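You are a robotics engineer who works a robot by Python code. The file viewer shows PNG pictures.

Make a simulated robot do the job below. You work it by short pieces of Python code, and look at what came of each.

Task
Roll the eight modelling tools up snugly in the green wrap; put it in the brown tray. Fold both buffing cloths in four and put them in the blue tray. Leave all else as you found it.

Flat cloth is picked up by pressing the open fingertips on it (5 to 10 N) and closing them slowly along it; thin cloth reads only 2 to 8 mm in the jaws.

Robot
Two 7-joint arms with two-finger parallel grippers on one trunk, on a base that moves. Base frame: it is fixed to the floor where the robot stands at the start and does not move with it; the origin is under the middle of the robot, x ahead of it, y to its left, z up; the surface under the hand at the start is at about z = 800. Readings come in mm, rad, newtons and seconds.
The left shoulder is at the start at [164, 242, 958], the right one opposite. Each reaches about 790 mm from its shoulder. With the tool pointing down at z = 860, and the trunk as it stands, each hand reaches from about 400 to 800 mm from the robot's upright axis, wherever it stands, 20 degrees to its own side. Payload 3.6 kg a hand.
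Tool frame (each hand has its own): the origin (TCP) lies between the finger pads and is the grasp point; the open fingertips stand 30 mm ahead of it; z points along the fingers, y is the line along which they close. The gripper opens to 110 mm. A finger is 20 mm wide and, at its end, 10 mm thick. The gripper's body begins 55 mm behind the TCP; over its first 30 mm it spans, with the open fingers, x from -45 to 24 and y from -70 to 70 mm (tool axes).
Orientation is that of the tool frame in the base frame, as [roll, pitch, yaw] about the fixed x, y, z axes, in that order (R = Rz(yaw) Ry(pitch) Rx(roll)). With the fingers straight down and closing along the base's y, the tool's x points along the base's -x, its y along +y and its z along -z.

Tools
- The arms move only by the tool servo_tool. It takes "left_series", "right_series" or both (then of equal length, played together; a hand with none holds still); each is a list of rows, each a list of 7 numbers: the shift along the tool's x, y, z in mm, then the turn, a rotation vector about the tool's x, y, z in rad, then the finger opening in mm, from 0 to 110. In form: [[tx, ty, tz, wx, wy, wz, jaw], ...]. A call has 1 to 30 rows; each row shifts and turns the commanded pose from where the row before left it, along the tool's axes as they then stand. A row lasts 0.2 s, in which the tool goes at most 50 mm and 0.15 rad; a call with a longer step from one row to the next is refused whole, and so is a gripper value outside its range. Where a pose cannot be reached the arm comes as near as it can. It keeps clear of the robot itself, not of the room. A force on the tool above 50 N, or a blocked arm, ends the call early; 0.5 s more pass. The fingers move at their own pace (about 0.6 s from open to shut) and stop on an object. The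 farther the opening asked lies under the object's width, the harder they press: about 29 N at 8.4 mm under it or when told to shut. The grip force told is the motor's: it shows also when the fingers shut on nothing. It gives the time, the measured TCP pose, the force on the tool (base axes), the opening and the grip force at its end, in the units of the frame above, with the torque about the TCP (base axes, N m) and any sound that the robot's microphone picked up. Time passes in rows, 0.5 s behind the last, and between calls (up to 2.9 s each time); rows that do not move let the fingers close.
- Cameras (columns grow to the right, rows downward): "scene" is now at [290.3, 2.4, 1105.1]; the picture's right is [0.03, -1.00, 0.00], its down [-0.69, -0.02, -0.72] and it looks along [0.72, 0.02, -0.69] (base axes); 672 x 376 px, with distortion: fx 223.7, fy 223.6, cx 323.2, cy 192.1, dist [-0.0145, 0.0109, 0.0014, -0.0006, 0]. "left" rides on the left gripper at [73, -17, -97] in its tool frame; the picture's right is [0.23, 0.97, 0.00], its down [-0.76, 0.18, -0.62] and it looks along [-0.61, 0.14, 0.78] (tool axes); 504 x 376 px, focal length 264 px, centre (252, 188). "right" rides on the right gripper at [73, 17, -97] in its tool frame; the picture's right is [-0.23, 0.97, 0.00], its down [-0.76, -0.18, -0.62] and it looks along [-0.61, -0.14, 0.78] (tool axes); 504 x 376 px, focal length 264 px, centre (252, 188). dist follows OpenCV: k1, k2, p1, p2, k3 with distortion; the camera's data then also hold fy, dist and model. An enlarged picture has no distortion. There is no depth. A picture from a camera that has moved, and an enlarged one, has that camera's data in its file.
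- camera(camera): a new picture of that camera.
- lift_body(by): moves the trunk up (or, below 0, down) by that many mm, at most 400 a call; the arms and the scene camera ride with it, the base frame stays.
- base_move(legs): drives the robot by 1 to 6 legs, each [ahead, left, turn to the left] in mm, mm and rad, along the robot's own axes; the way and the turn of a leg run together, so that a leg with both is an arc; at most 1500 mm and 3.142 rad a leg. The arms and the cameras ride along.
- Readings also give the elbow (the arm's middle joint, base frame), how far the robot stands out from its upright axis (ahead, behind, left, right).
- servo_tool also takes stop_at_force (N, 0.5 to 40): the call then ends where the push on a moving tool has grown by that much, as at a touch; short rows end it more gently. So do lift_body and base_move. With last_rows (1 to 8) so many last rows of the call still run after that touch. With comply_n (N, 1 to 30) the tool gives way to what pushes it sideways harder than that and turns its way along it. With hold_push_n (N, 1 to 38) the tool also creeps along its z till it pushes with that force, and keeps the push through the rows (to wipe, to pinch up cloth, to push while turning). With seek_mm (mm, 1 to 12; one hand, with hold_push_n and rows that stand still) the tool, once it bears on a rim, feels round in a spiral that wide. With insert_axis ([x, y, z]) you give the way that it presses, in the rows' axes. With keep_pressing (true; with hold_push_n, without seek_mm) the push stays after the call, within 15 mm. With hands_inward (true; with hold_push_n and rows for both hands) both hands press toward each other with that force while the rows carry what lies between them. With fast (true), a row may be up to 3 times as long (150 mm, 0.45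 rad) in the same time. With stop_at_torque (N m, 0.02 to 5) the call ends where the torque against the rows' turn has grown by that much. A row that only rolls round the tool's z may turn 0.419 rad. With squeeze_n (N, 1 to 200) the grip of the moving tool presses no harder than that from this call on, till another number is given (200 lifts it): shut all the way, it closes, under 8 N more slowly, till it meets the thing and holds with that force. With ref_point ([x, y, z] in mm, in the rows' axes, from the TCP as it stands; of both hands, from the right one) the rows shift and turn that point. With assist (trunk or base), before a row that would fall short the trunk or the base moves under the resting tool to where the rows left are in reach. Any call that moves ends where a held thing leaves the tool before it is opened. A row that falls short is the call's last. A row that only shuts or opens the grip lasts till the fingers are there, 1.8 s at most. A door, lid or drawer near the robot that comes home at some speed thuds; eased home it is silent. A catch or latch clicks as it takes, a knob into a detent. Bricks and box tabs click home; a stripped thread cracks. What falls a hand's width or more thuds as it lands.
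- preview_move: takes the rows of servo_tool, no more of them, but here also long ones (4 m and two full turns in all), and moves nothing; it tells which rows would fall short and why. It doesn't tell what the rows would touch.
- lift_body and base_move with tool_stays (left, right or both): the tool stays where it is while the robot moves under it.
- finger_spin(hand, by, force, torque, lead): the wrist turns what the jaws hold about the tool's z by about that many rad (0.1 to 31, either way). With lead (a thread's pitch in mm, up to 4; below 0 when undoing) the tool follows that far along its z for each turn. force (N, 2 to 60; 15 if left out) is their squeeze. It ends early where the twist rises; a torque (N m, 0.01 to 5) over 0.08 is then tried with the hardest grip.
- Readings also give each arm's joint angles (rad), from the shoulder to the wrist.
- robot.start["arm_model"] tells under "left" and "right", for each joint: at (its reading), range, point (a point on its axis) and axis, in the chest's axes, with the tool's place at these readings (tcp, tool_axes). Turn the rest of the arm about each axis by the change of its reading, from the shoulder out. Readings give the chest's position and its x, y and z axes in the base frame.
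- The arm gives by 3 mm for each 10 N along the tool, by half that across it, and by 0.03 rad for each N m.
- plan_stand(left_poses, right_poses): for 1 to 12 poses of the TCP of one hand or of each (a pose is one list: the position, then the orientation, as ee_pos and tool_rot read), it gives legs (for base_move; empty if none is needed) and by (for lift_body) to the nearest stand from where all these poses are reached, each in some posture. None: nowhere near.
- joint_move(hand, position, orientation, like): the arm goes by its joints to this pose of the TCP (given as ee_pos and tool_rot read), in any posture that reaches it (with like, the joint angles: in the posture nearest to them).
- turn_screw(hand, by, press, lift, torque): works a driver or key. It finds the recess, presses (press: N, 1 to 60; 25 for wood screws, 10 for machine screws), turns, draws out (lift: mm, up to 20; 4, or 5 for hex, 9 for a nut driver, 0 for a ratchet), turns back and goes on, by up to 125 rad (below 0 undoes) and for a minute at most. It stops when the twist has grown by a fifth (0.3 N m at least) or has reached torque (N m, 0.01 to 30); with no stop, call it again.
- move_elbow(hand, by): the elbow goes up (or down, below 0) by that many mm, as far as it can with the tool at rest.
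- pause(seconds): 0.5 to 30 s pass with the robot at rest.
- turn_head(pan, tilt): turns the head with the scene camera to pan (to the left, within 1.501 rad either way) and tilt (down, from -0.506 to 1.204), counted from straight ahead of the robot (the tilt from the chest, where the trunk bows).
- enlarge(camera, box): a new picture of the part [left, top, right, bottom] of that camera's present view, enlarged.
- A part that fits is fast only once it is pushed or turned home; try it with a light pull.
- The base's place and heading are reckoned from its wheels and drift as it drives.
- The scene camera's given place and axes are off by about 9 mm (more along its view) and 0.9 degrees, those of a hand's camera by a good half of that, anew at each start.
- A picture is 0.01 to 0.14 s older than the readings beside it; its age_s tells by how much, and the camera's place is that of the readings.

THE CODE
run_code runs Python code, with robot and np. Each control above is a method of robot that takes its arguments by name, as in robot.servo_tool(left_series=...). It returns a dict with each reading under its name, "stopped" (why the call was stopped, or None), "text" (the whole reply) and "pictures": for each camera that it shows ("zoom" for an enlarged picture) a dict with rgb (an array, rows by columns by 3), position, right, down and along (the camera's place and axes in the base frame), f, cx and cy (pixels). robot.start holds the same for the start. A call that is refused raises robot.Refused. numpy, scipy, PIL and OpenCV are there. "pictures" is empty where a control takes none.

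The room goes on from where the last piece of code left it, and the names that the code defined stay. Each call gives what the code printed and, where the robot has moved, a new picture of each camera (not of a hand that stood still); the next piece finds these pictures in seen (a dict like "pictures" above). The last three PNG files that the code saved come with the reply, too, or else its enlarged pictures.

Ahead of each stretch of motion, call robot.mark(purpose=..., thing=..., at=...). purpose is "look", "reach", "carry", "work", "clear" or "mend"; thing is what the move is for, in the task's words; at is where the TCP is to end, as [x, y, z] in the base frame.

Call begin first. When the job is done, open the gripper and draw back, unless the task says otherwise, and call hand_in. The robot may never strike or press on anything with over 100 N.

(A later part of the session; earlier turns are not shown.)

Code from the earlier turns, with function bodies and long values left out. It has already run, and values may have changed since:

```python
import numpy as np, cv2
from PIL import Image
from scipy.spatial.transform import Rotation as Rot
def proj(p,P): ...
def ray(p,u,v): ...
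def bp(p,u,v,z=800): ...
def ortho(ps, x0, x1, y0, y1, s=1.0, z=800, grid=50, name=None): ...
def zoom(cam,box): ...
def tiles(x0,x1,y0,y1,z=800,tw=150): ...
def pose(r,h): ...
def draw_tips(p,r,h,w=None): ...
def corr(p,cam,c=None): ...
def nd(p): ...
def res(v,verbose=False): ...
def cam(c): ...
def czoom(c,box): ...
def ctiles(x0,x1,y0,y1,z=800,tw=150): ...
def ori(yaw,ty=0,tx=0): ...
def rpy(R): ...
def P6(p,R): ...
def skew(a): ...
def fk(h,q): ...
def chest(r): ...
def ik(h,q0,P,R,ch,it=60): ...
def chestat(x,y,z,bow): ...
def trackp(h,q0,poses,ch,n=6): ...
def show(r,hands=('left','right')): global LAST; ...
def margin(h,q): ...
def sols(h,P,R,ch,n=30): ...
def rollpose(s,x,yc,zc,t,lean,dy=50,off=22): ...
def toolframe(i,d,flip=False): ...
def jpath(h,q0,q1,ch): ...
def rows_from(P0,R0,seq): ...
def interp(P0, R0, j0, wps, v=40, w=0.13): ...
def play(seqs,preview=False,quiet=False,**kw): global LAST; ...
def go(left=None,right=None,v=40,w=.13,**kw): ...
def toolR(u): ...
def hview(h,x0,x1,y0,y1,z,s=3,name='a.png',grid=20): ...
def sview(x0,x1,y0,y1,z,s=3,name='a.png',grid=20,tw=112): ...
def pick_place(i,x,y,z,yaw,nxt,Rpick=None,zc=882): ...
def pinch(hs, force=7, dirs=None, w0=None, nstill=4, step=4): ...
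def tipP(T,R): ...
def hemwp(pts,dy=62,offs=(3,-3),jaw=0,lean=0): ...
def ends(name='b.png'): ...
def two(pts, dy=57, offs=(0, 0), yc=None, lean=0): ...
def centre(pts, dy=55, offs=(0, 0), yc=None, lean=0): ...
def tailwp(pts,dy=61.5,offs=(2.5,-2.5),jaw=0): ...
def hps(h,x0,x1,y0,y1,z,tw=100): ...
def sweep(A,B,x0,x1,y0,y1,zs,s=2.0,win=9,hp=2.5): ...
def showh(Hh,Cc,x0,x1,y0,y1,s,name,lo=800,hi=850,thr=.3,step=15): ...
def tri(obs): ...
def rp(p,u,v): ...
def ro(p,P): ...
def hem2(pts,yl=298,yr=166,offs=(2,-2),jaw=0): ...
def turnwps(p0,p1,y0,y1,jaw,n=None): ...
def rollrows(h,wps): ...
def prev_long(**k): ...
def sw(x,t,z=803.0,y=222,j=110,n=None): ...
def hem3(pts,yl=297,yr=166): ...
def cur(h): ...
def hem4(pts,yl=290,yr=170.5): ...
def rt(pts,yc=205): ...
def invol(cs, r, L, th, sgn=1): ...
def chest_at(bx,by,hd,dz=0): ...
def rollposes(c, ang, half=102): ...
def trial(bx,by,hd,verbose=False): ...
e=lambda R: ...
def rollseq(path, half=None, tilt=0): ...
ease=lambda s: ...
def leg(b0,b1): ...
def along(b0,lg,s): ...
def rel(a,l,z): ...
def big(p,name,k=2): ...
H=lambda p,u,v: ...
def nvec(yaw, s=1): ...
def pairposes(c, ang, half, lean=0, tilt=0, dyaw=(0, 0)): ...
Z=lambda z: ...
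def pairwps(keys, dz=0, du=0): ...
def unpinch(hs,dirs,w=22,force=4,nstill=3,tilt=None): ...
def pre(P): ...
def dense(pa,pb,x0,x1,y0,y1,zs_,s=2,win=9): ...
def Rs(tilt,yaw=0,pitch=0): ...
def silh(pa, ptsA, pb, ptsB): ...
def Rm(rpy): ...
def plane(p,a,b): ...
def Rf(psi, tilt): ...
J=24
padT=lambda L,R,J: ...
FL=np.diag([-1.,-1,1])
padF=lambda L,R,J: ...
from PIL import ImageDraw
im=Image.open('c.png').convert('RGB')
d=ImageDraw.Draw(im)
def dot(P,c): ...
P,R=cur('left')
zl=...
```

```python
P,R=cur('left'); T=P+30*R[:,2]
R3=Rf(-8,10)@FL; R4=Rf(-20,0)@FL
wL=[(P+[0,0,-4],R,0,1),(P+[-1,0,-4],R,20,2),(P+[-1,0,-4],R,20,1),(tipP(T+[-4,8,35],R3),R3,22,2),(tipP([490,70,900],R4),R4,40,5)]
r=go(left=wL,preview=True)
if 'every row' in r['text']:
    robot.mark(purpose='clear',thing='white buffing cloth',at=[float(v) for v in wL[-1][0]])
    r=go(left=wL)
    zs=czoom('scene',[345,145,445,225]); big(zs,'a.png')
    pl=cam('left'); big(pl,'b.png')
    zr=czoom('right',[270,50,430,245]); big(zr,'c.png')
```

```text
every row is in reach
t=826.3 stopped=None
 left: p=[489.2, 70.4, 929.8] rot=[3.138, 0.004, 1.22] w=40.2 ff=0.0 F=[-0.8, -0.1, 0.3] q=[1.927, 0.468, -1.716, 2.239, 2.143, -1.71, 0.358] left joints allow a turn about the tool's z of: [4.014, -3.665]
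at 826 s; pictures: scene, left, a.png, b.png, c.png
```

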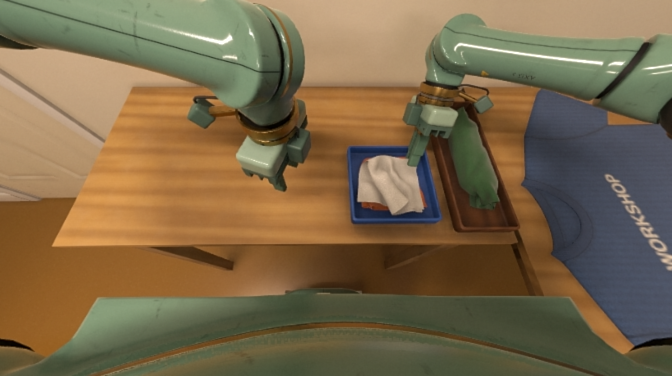

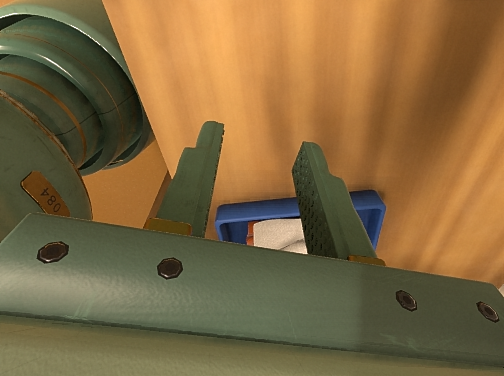

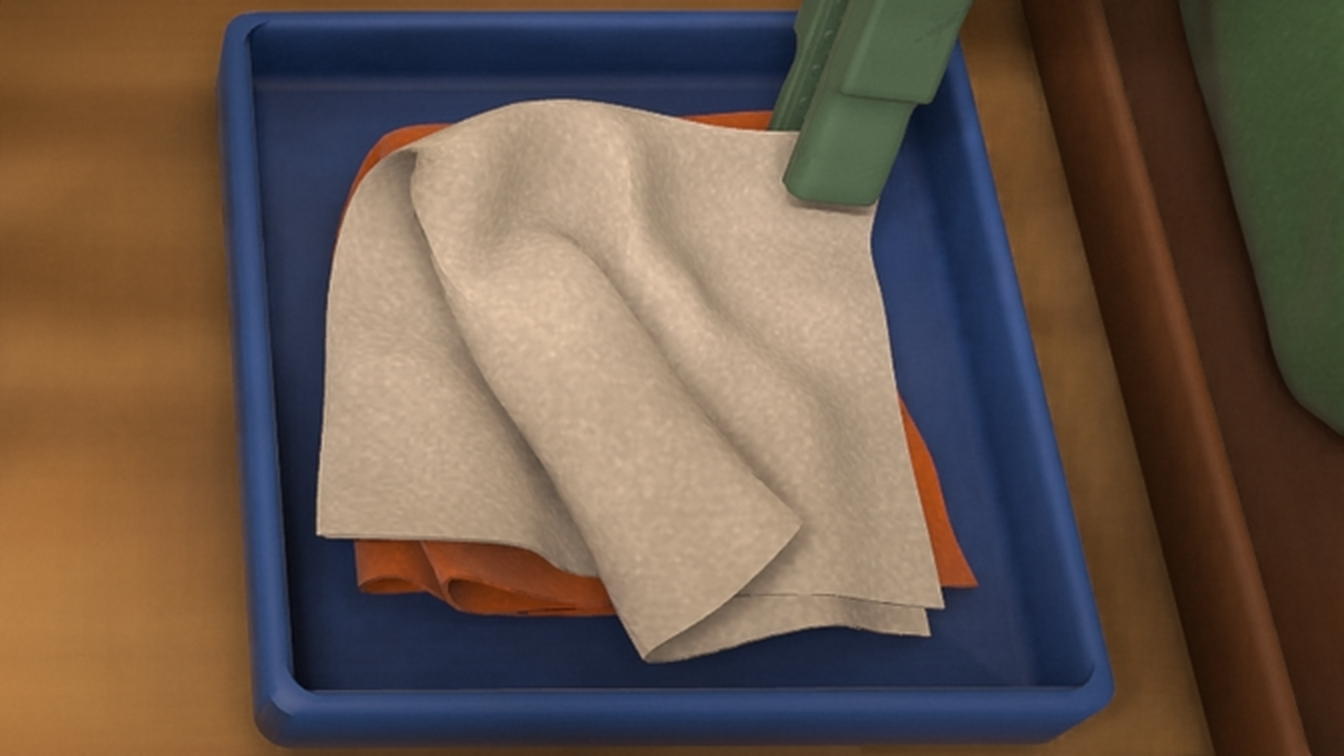

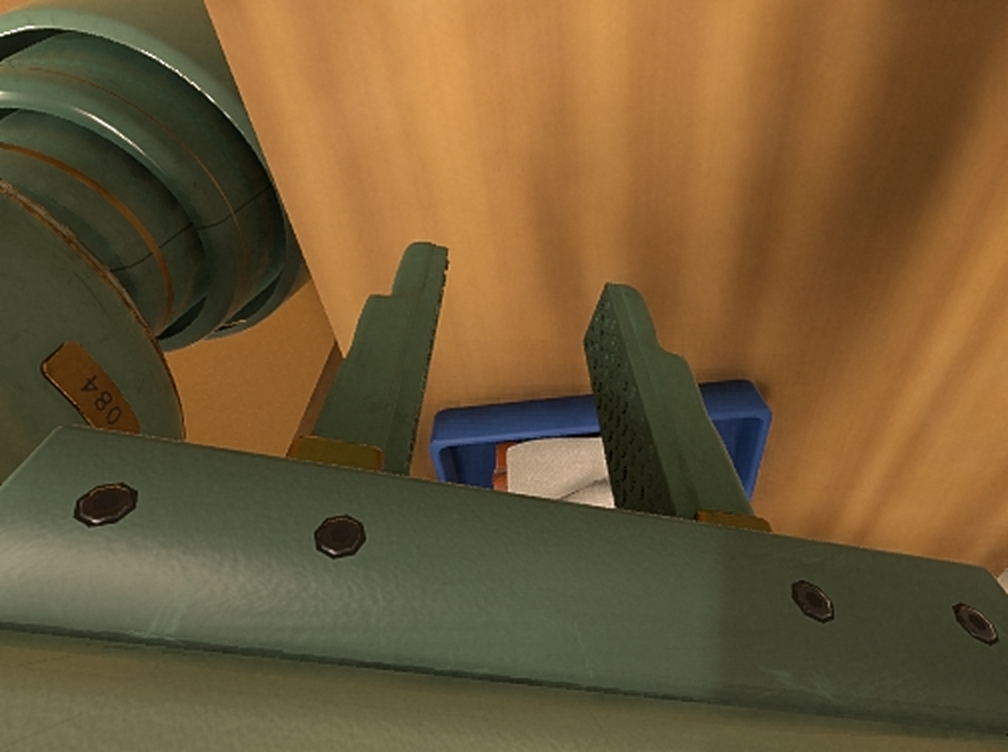

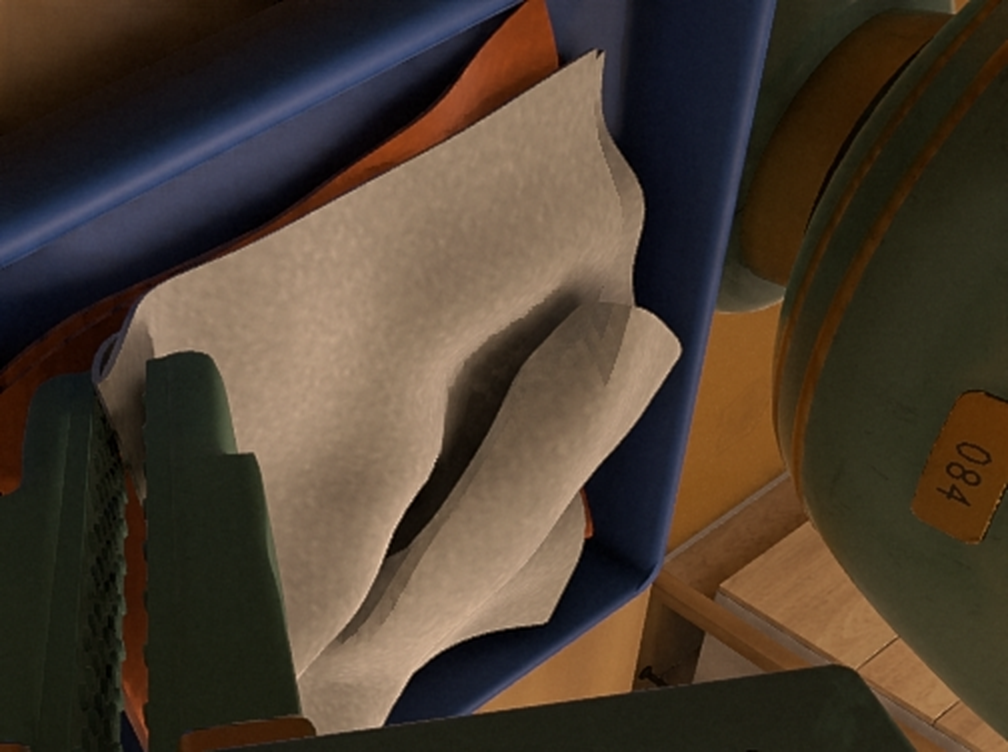

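```python
for a in [(630,305),(600,302),(580,308)]:
    print('flap corner',a,tri([H(zs,801,524),H(zr,*a)]))
print('crease near end',tri([H(zs,643,659),H(zr,681,348)]))
print('top open corner L4',tri([H(zs,944,608),H(zr,597,50)]),'L3',tri([H(zs,930,636),H(zr,604,51)]))
print('lower spine corner',tri([H(zs,317,535),H(zr,547,624)]))
print('free edge'); silh(zs,[(780,503),(750,472),(715,428),(680,378),(640,320),(600,265)],zr,[(630,305),(595,303),(560,328),(520,372),(495,425),(465,480),(430,530),(400,560),(360,615)])
print('hem L3'); silh(zs,[(890,631),(835,625),(790,630),(745,642)],zr,[(604,51),(603,100),(612,135),(635,175),(645,210),(636,260),(634,305)])
print('hem L4'); silh(zs,[(900,603),(850,598),(800,594),(750,594)],zr,[(597,50),(597,100),(600,140),(615,185),(625,230),(620,270)])
sview(425,625,-245,-45,826,s=4,name='a.png',grid=20)
```

```text
flap corner (630, 305) (array([ 473. , -167.9,  834.3]), [0.3, 0.3])
flap corner (600, 302) (array([ 475.3, -168.9,  830.2]), [0.6, 0.6])
flap corner (580, 308) (array([ 477. , -168.9,  828.1]), [1.9, 1.9])
crease near end (array([ 443.9, -135. ,  825.5]), [2.7, 2.7])
top open corner L4 (array([ 462.1, -205.3,  812.9]), [0.1, 0.1]) L3 (array([ 456.6, -202.5,  809.9]), [0.1, 0.1])
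lower spine corner (array([473.8, -66.1, 824.2]), [0.5, 0.5])
free edge
(780, 503) [572. 320.] [ 480.6 -166.4  828.4] [0.0, 0.0]
(750, 472) [533. 357.] [ 488.5 -161.5  827.1] [0.0, 0.0]
(715, 428) [500. 414.] [ 498.3 -154.6  828.8] [0.0, 0.0]
(680, 378) [467. 477.] [ 509.2 -147.4  831.6] [0.0, 0.0]
(640, 320) [416. 544.] [ 523.  -139.9  832.9] [0.0, 0.0]
(600, 265) [365. 608.] [ 536.7 -132.4  833.6] [0.0, 0.0]
hem L3
(890, 631) [605. 108.] [ 457.1 -192.8  811.8] [0.0, 0.0]
(835, 625) [641. 196.] [ 455.3 -177.2  820.5] [0.0, 0.0]
(790, 630) [639. 241.] [ 454.1 -167.1  820.7] [0.0, 0.0]
(745, 642) [635. 275.] [ 451.9 -157.6  819.2] [0.0, 0.0]
hem L4
(900, 603) [598. 113.] [ 462.6 -194.8  814.8] [0.0, 0.0]
(850, 598) [615. 186.] [ 461.9 -181.9  819.7] [0.0, 0.0]
(800, 594) [623. 248.] [ 461.6 -169.8  822.7] [0.0, 0.0]
(750, 594) [620. 270.] [ 460.8 -161.5  820.9] [2.3, 2.3]
at 826 s; pictures: a.png
```

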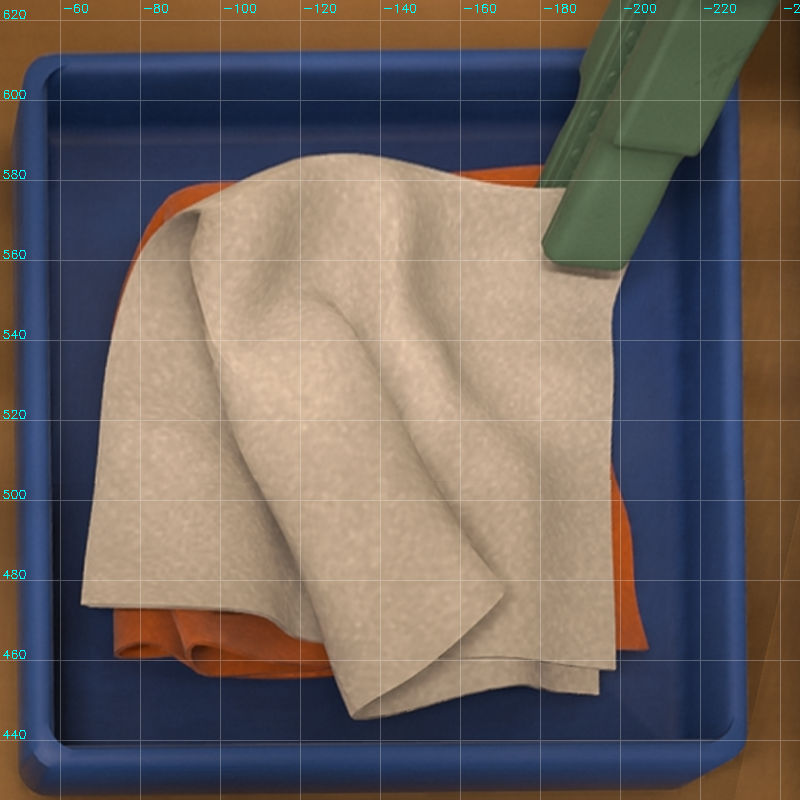

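```python
h='right'
P,R=cur(h); n_=R[:,1]*np.sign(R[0,1])
Rg=Rs(40,28); J=26
E=np.array([485,-164,828.])
L0=E-2*Rg[:,1]-22*Rg[:,2]
Ra=R@Rot.from_rotvec(.4*Rot.from_matrix(R.T@Rg).as_rotvec()).as_matrix()
wR=[(P-8*n_+[0,0,.5],R,20,2),(P-8*n_+[0,0,.5],R,20,1),(P-8*n_-24*R[:,2],R,20,2),(tipP([545,-192,868],Ra),Ra,24,2),(padF(L0,Rg,J),Rg,J,4)]
Rt=Rs(15,12); Re=Rs(-5,0)
wS=[(padF(E-2*Rg[:,1]+8*Rg[:,2],Rg,J),Rg,J),(tipP([478,-128,862],Rt),Rt,0),(tipP([484,-84,838],Re),Re,0)]
r=go(right=wR+wS,preview=True)
if 'every row' in r['text']:
    robot.mark(purpose='mend',thing='white buffing cloth, turned-over flap',at=[float(v) for v in wR[-1][0]])
    r=go(right=wR)
    zs=czoom('scene',[345,145,445,225]); big(zs,'a.png')
    pr=cam('right'); big(pr,'b.png')
    zr=czoom('right',[160,50,340,190]); big(zr,'c.png')
```

```text
every row is in reach
t=829.3 stopped=None
 right: p=[496.5, -185.6, 875.0] rot=[2.451, -0.002, -2.653] w=24.4 ff=0.1 F=[-0.8, 0.1, 0.5] q=[1.639, 1.136, -1.752, 2.108, 2.391, -1.255, 0.604] right joints allow a turn about the tool's z of: [2.793, -3.84]
at 829 s; pictures: scene, right, a.png, b.png, c.png
```

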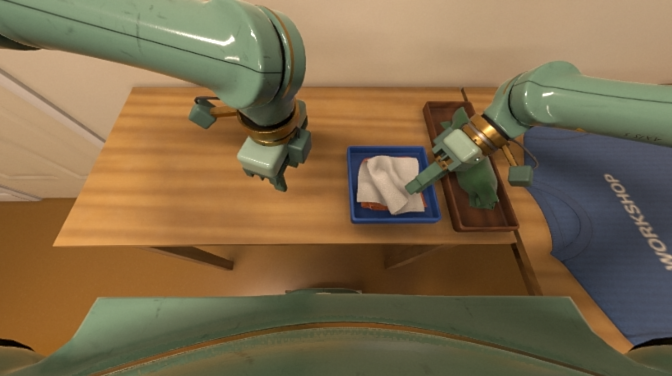

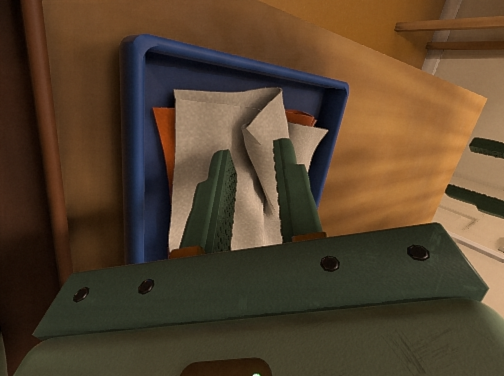

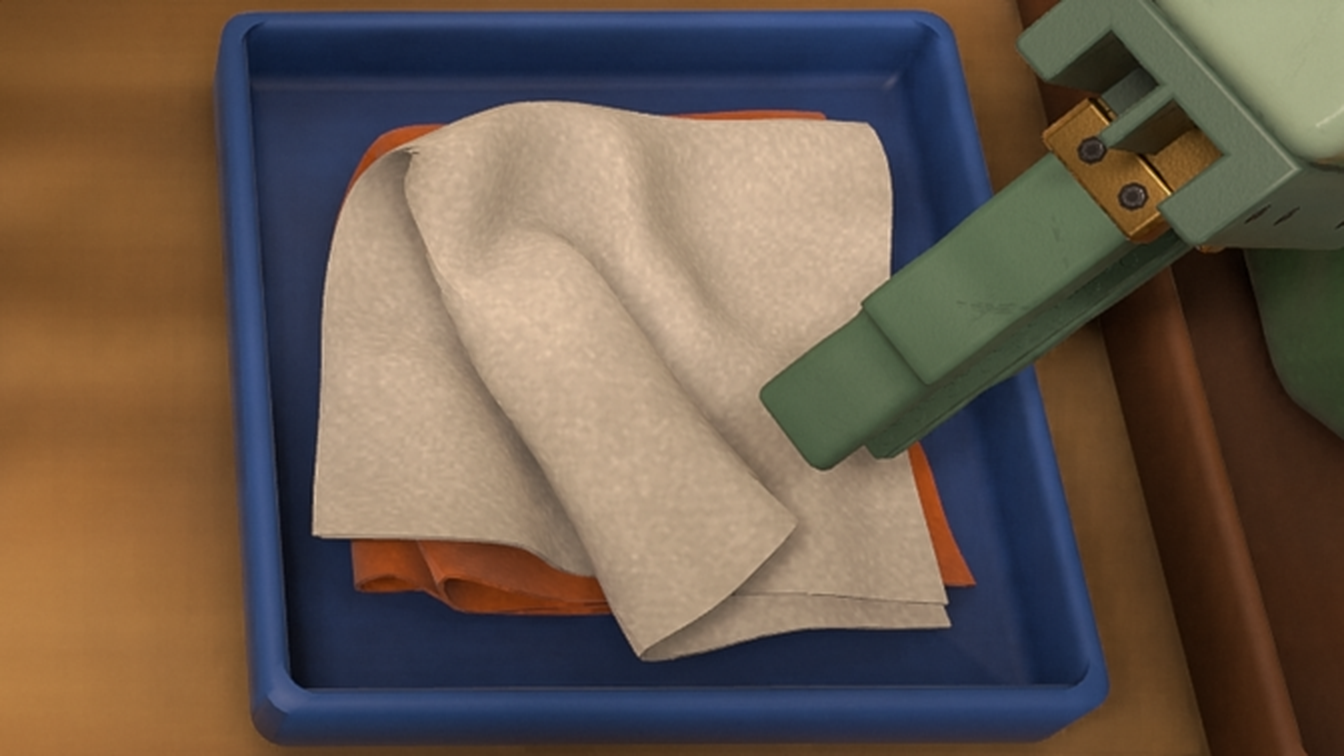

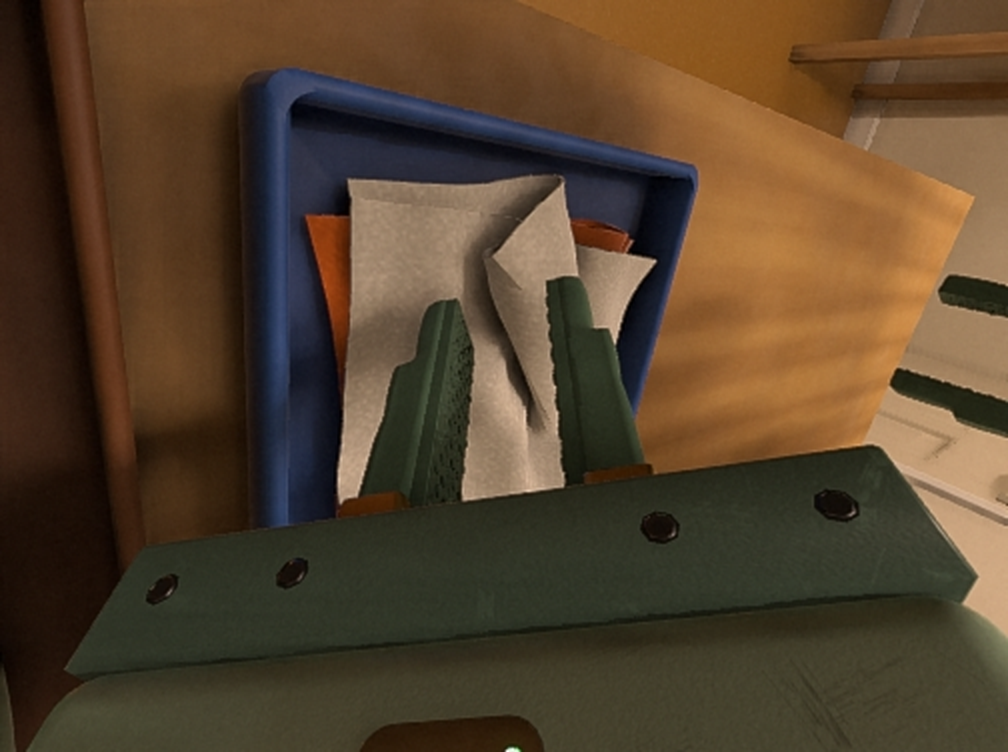

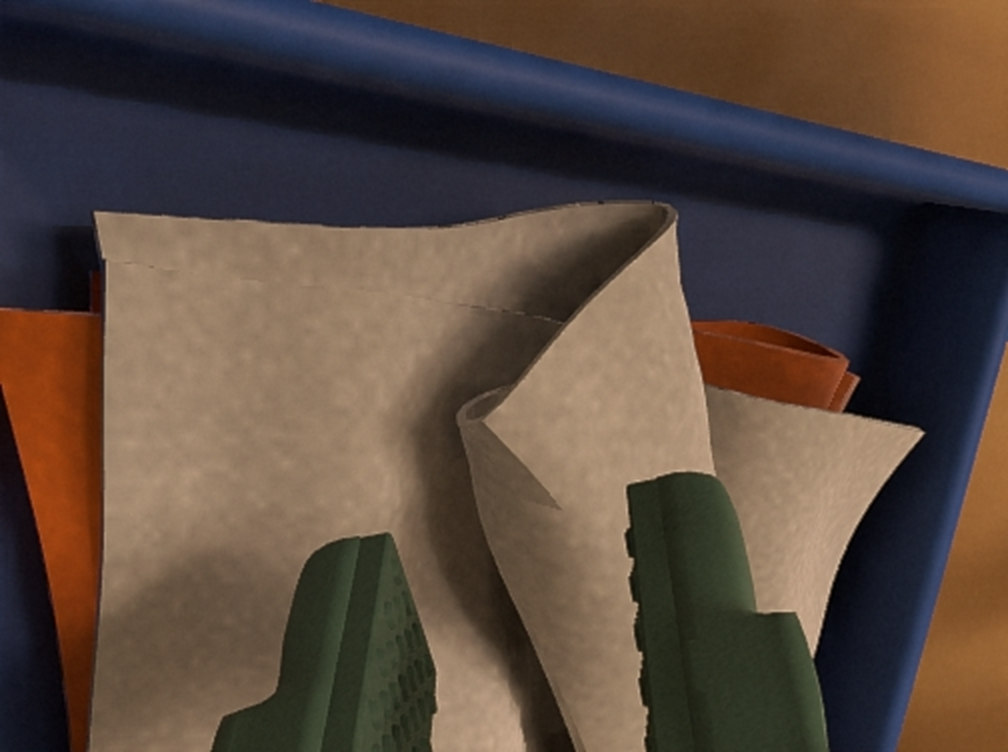

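```python
print('flap corner',tri([H(zs,797,523),H(zr,476,421)]))
print('crease',tri([H(zs,641,658),H(zr,672,207)]))
print('lower corner',tri([H(zs,313,535),H(zr,924,432)]))
print('L4 corner',tri([H(zs,948,603),H(zr,105,259)]),'L3',tri([H(zs,950,627),H(zr,94,211)]))
silh(zs,[(775,500),(748,472),(713,428),(678,378)],zr,[(458,418),(468,470),(485,535),(520,615),(555,700),(580,750)])
print('hem4'); silh(zs,[(900,601),(850,597),(800,594),(750,594)],zr,[(105,259),(250,280),(400,297),(560,322)])
im=Image.open('c.png').convert('RGB'); d=ImageDraw.Draw(im)
P,R=cur('right'); Lnow=P+30*R[:,2]-12.2*R[:,1]; print('pad tip now',Lnow,'planned',L0)
for L,c in ((Lnow,'yellow'),(E-2*Rg[:,1]+8*Rg[:,2],'red')):
    q=[L+10*R[:,0],L-10*R[:,0],L-10*R[:,0]-10*R[:,1],L+10*R[:,0]-10*R[:,1]]
    d.polygon([tuple(2*proj(zr,x)) for x in q],outline=c)
for Pq in [(473,-167.9,834.3),(480.6,-166.4,828.4),(488.5,-161.5,827.1),(498.3,-154.6,828.8)]:
    u,v=2*proj(zr,Pq); d.ellipse([u-4,v-4,u+4,v+4],outline='cyan',width=2)
im.save('a.png')
```

```text
flap corner (array([ 472.9, -166.4,  835.7]), [0.0, 0.0])
crease (array([ 446. , -132.4,  826.1]), [0.3, 0.3])
lower corner (array([473.5, -64.6, 825.6]), [0.1, 0.1])
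L4 corner (array([ 461.3, -204.1,  817.9]), [0.2, 0.2]) L3 (array([ 456.7, -204.6,  815.6]), [0.1, 0.1])
(775, 500) [468. 472.] [ 479.5 -163.9  832.4] [0.0, 0.0]
(748, 472) [483. 527.] [ 486.6 -159.5  831.3] [0.0, 0.0]
(713, 428) [516. 605.] [ 496.7 -152.9  832.2] [0.0, 0.0]
(678, 378) [550. 687.] [ 508.  -146.2  834.1] [0.1, 0.1]
hem4
(900, 601) [209. 274.] [ 461.3 -192.9  819.3] [0.0, 0.0]
(850, 597) [315. 287.] [ 461.3 -181.1  821.8] [0.0, 0.0]
(800, 594) [408. 298.] [ 461.2 -169.5  823.6] [0.0, 0.0]
(750, 594) [470. 308.] [ 461.7 -159.3  822.2] [0.0, 0.0]
pad tip now [ 491.89  -177.059  844.103] planned [ 492.358 -177.839  843.567]
at 829 s; pictures: a.png
```

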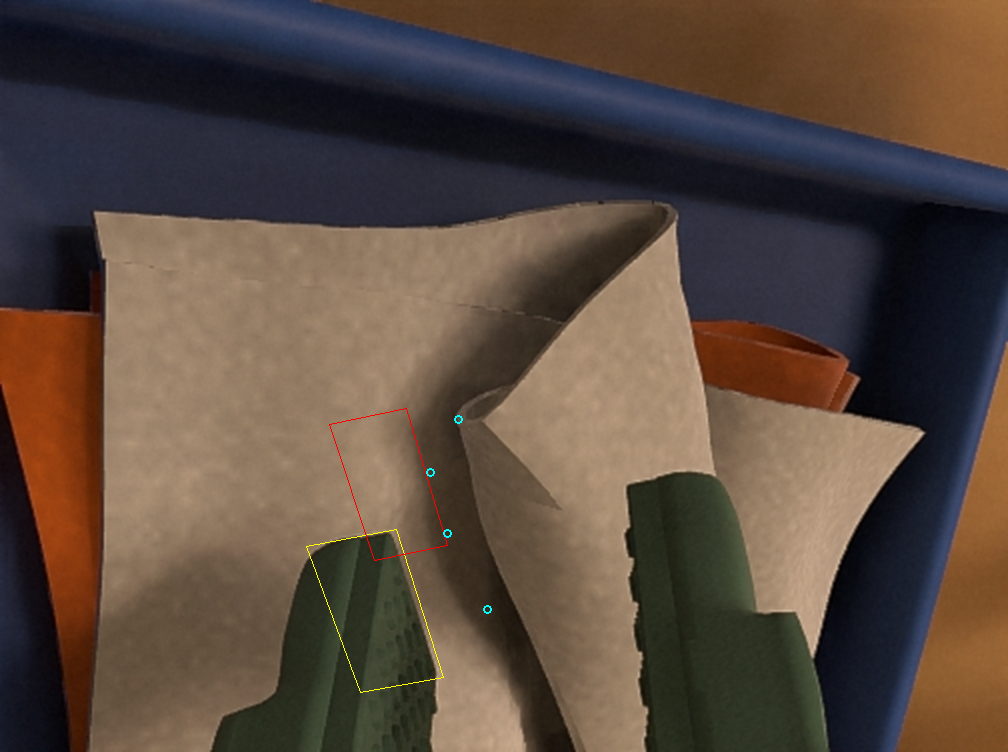

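```python
E=np.array([484,-161,831.6]); hd=np.array([np.cos(np.radians(118)),np.sin(np.radians(118)),0])
L1=E-2*Rg[:,1]+6.5*Rg[:,2]; L2=L1+7*hd; L3=L2+4*Rg[:,1]
print(L1,L2,L3)
wS=[(padF(L1,Rg,J),Rg,J,3),(padF(L2,Rg,J),Rg,J,1),(padF(L3,Rg,0),Rg,0,5),(None,None,0,2)]
r=go(right=wS,preview=True)
if 'every row' in r['text']:
    robot.mark(purpose='mend',thing='white buffing cloth, turned-over flap',at=[float(v) for v in wS[2][0]])
    r=go(right=wS,squeeze_n=12)
    zs=czoom('scene',[345,145,445,225]); big(zs,'a.png')
    zr=czoom('right',[160,50,340,190]); big(zr,'c.png')
```

```text
[ 482.758 -158.664  825.335] [ 479.471 -152.483  825.335] [ 478.033 -149.778  827.906]
every row is in reach
t=831.8 stopped=None
 right: p=[486.9, -166.5, 850.4] rot=[2.436, 0.0, -2.651] w=2.4 ff=12.3 F=[-0.4, 0.6, 1.3] q=[1.569, 1.087, -1.765, 2.115, 2.299, -1.161, 0.6] right joints allow a turn about the tool's z of: [2.793, -3.84]
at 832 s; pictures: scene, right, a.png, c.png
```

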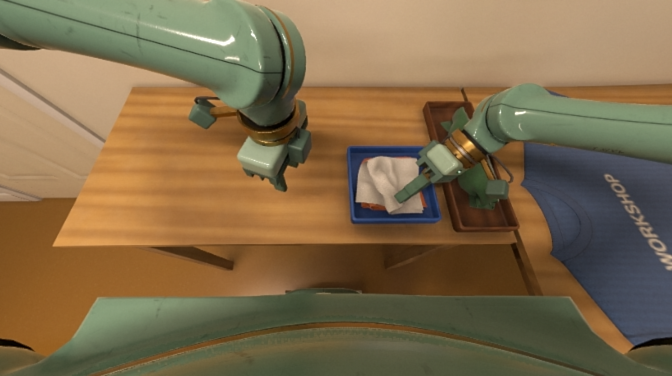

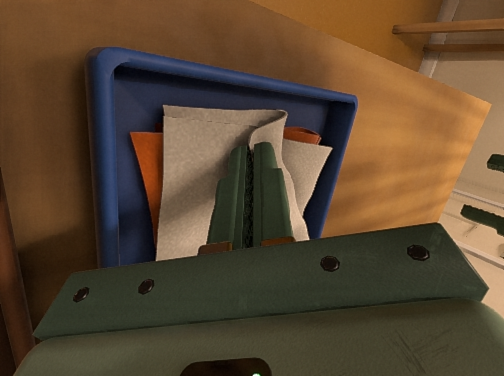

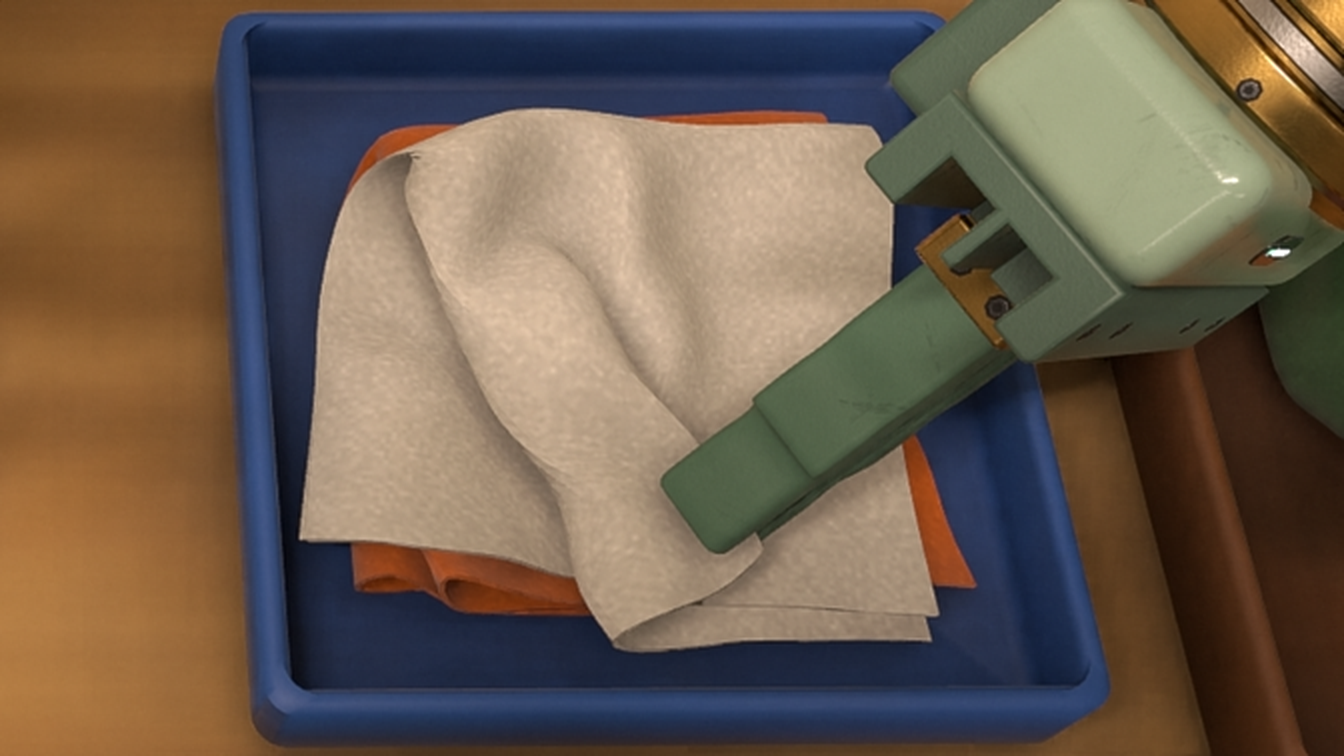

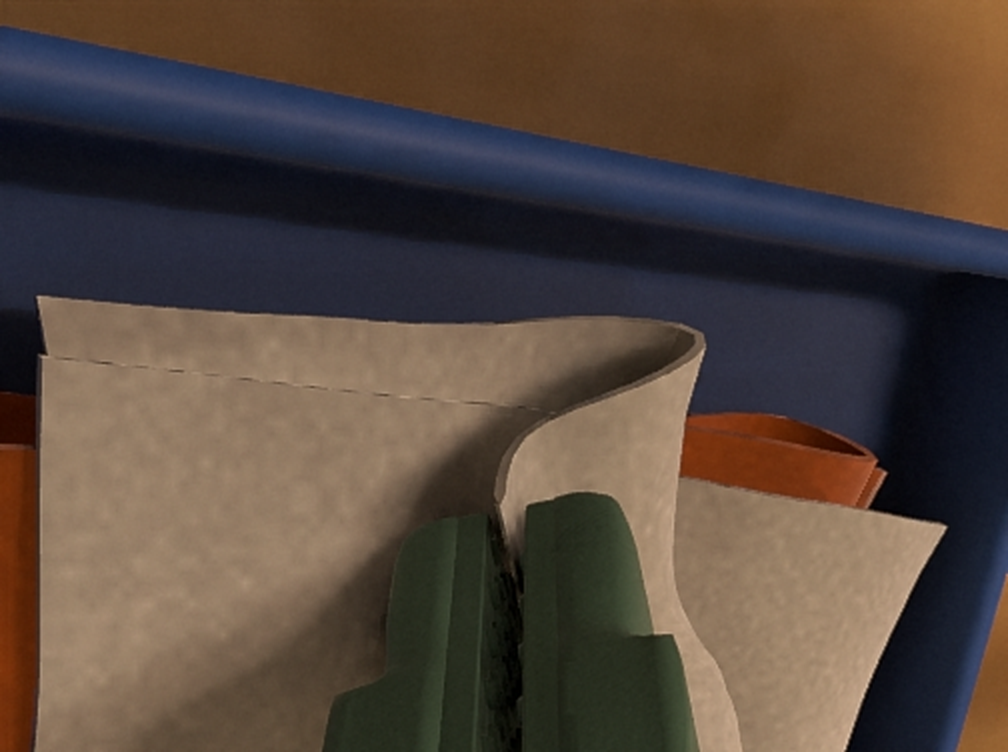

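```python
R0_=Rs(32,22); Rt=Rs(18,12); R5=Rs(3,3); Re=Rs(-8,-2)
wT=[(tipP([477,-144,848],R0_),R0_,0,2),(tipP([478,-122,862],Rt),Rt,0,2),(tipP([482,-96,856],R5),R5,0,3),(tipP([484,-79,840],Re),Re,0,3)]
r=go(right=wT,preview=True)
if 'every row' in r['text']:
    robot.mark(purpose='mend',thing='white buffing cloth, turned-over flap',at=[float(v) for v in wT[-1][0]])
    r=go(right=wT)
    zs=czoom('scene',[345,145,445,225]); big(zs,'a.png')
    pr=cam('right'); big(pr,'b.png')
    pl=cam('left'); big(pl,'c.png')
```

```text
every row is in reach
t=834.5 stopped=None
 right: p=[484.3, -75.3, 870.4] rot=[-3.0, 0.005, 3.107] w=2.4 ff=12.4 F=[-0.5, 0.3, 1.0] q=[2.028, 0.29, -2.035, 2.178, 2.021, -1.487, 2.288] right joints allow a turn about the tool's z of: [1.396, -5.934]
at 834 s; pictures: scene, right, a.png, b.png, c.png
```

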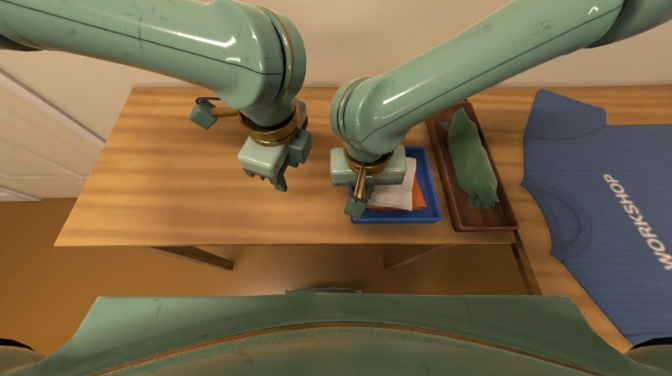

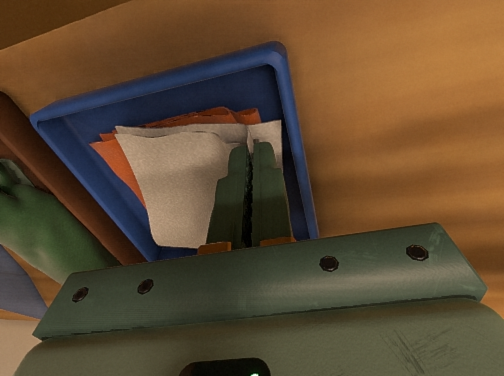

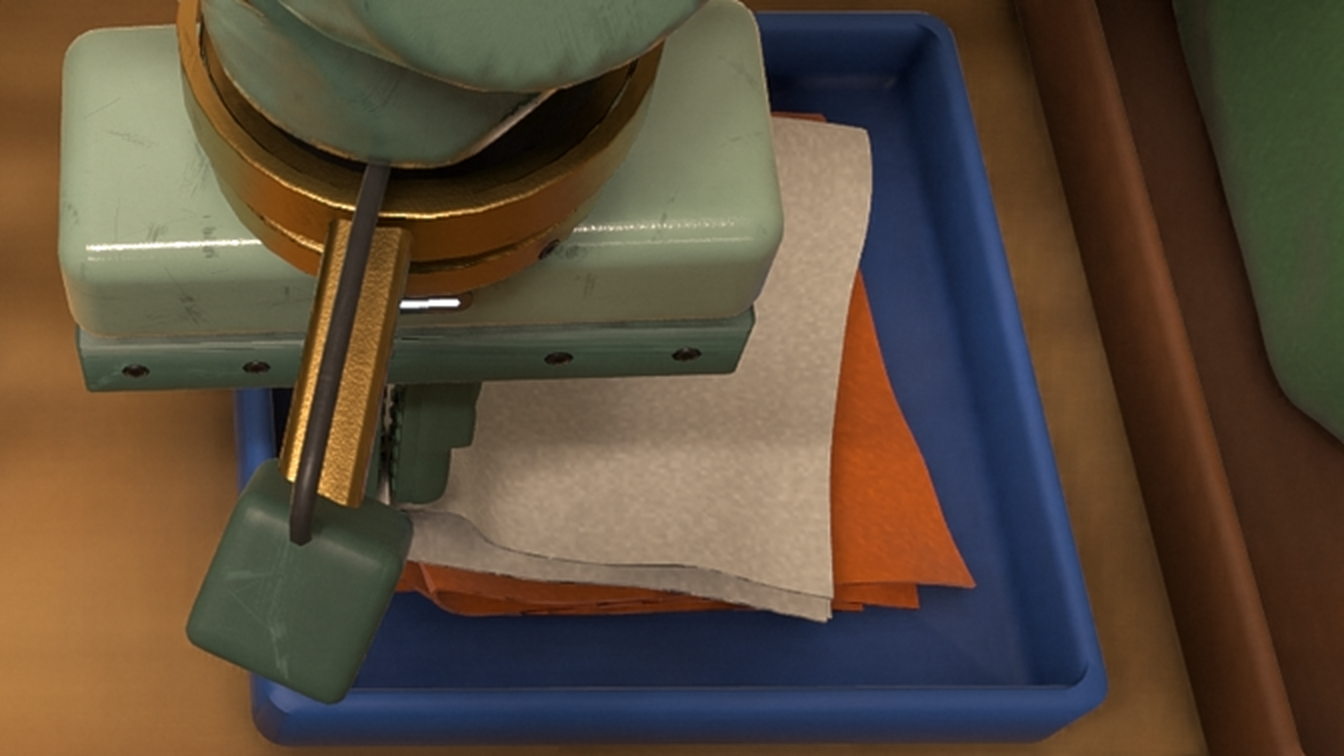

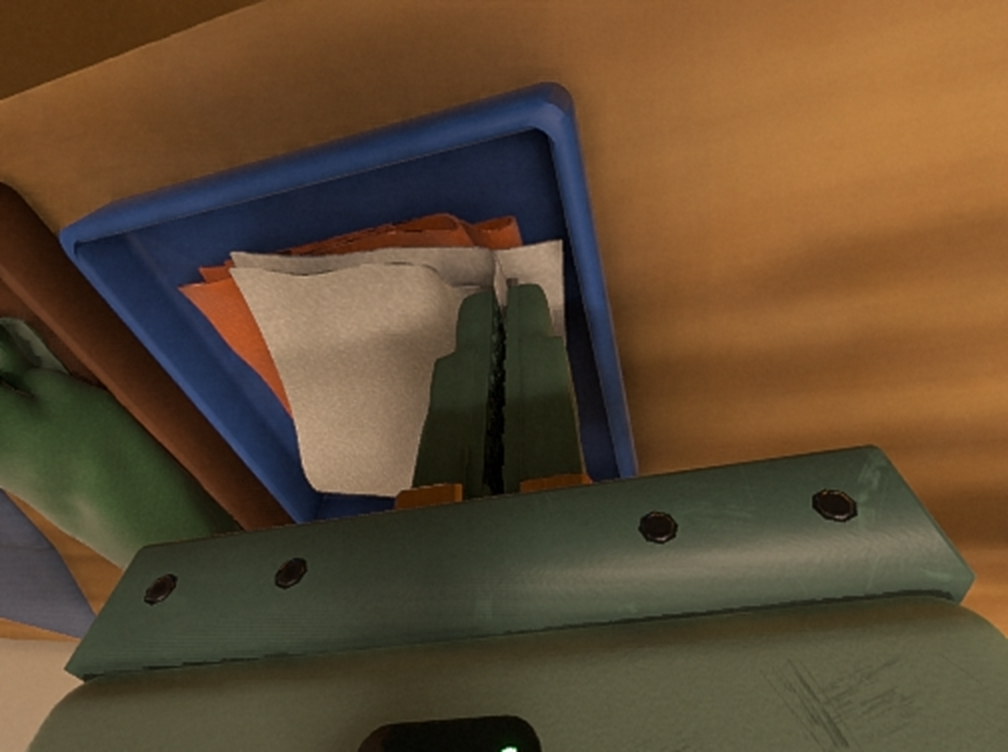

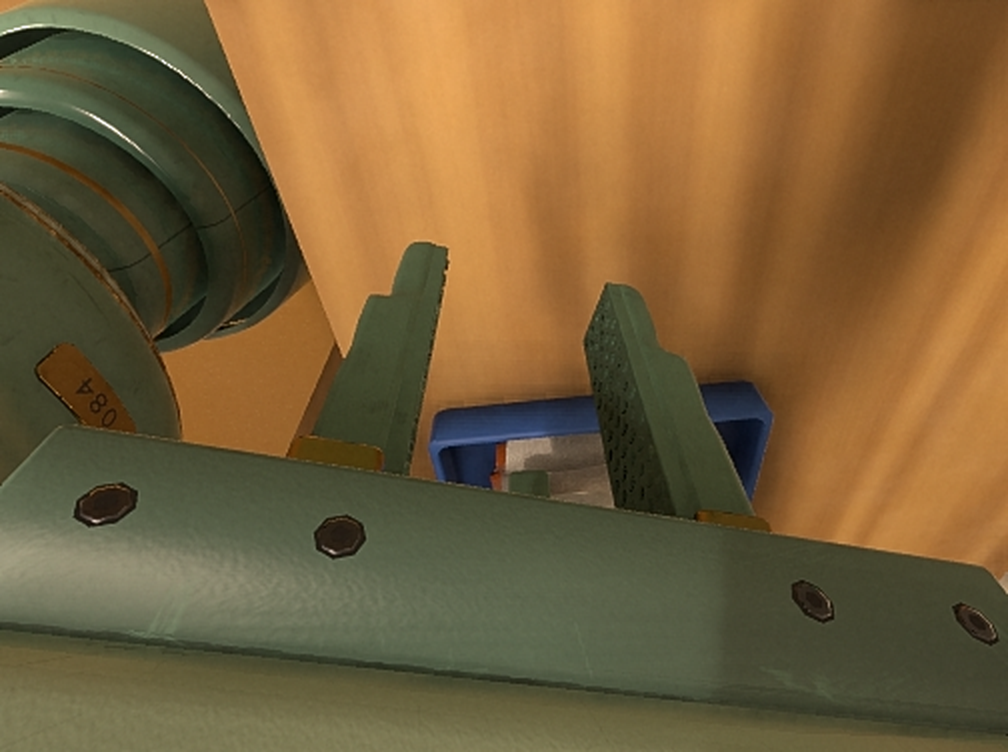

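```python
P,R=cur('right')
Rend=Rs(15,10)
wO=[(P+[0,6,-1],R,20,2),(P+[0,6,-1],R,20,1),(P+[0,8,35],R,24,2),(tipP([500,-150,930],Rs(5,3)),Rs(5,3),45,3),(tipP([500,-270,975],Rend),Rend,70,4)]
r=go(right=wO,preview=True)
if 'every row' in r['text']:
    robot.mark(purpose='clear',thing='white buffing cloth',at=[float(v) for v in wO[-1][0]])
    r=go(right=wO)
    zs=czoom('scene',[345,145,445,225]); big(zs,'a.png')
    pr=cam('right'); big(pr,'b.png')
    sview(425,625,-245,-45,826,s=4,name='c.png',grid=20)
```

```text
every row is in reach
t=837.3 stopped=None
 right: p=[501.8, -278.2, 1004.1] rot=[2.873, 0.0, -2.965] w=69.8 ff=0.0 F=[-0.2, 0.3, 0.8] q=[2.236, 1.344, -1.829, 2.272, 2.512, -1.766, 1.29] right joints allow a turn about the tool's z of: [1.745, -4.363]
at 837 s; pictures: scene, right, a.png, b.png, c.png
```

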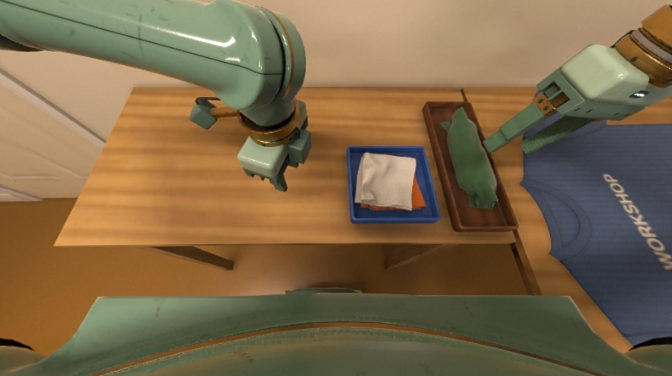

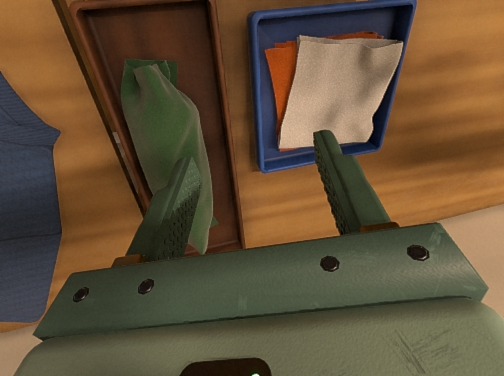

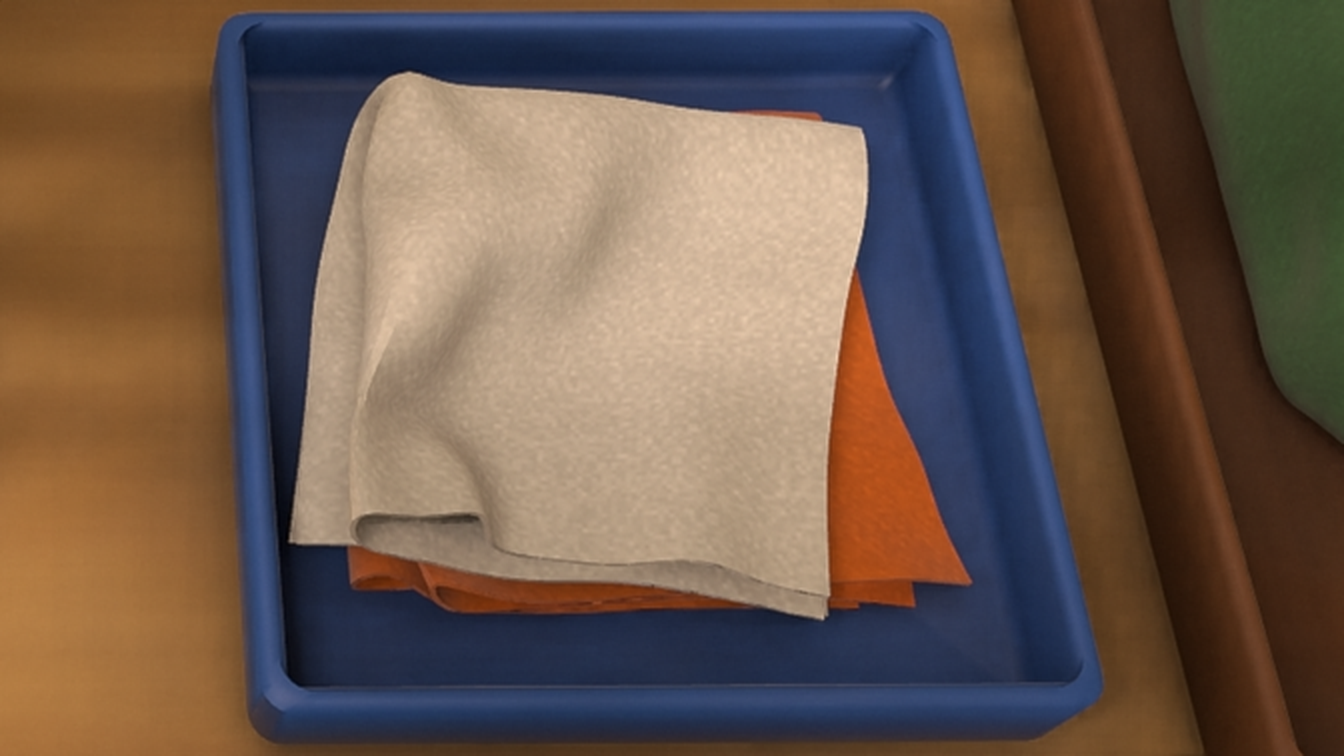

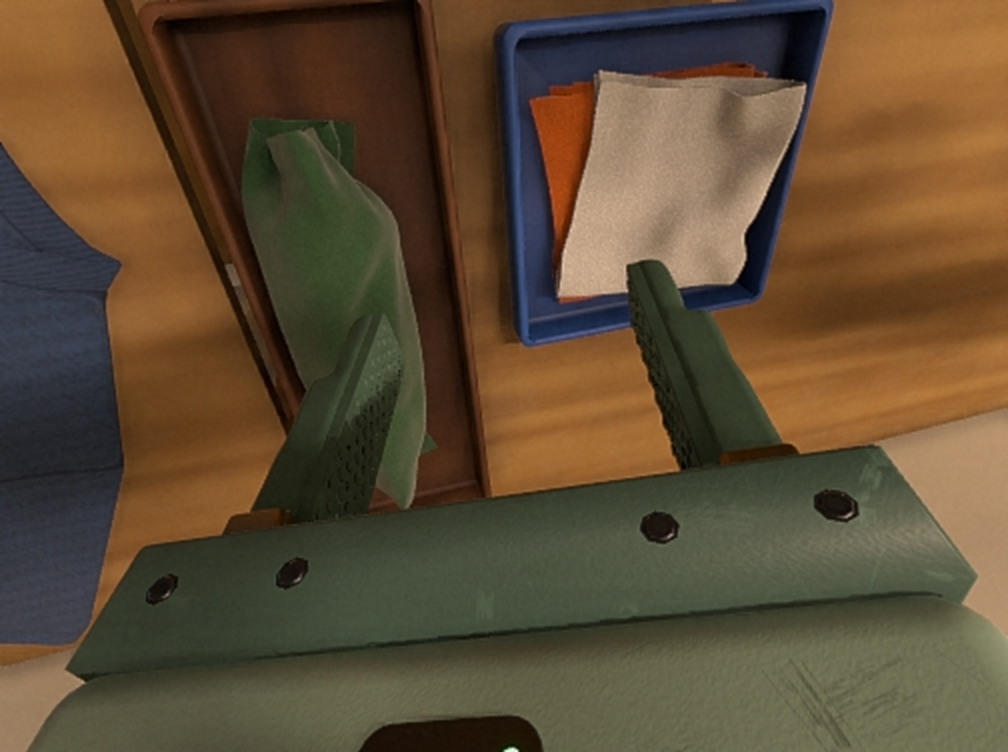

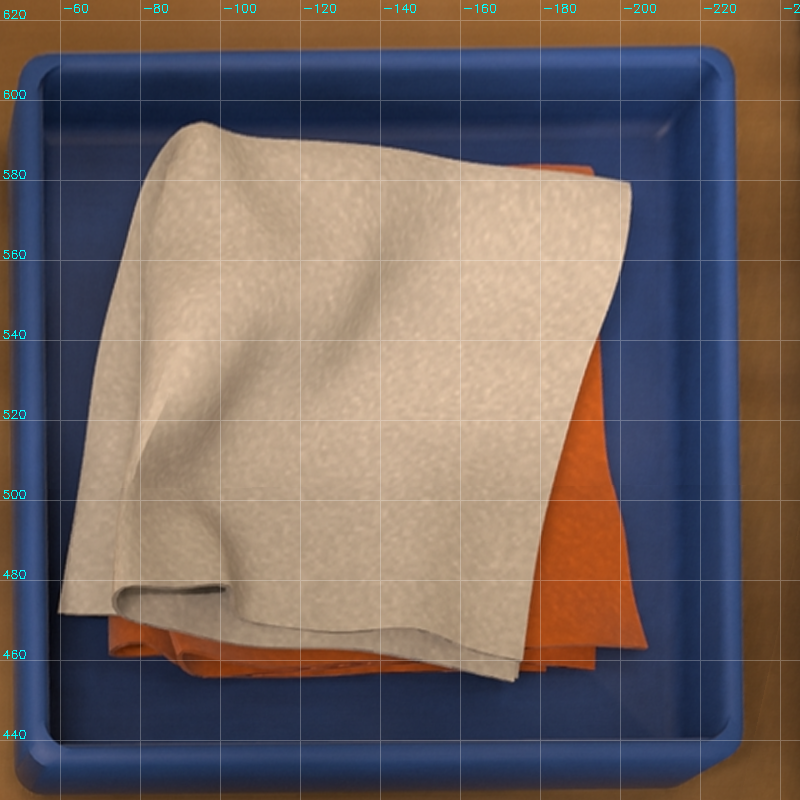

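```python
p0=corr(robot.start['pictures']['scene'],'scene'); p1=cam('scene')
a=ortho([p0],380,850,-620,600,s=1.0,z=815,name='o0.png',grid=100)
b=ortho([p1],380,850,-620,600,s=1.0,z=815,name='o1.png',grid=100)
A=Image.open('o0.png');B=Image.open('o1.png'); C=Image.new('RGB',(A.width,A.height*2)); C.paste(A,(0,0)); C.paste(B,(0,A.height)); C.save('a.png')
z1=czoom('scene',[400,90,540,240]); big(z1,'b.png')
z2=czoom('right',[60,0,420,260]); big(z2,'c.png')
```

```text
at 837 s; pictures: a.png, b.png, c.png
```

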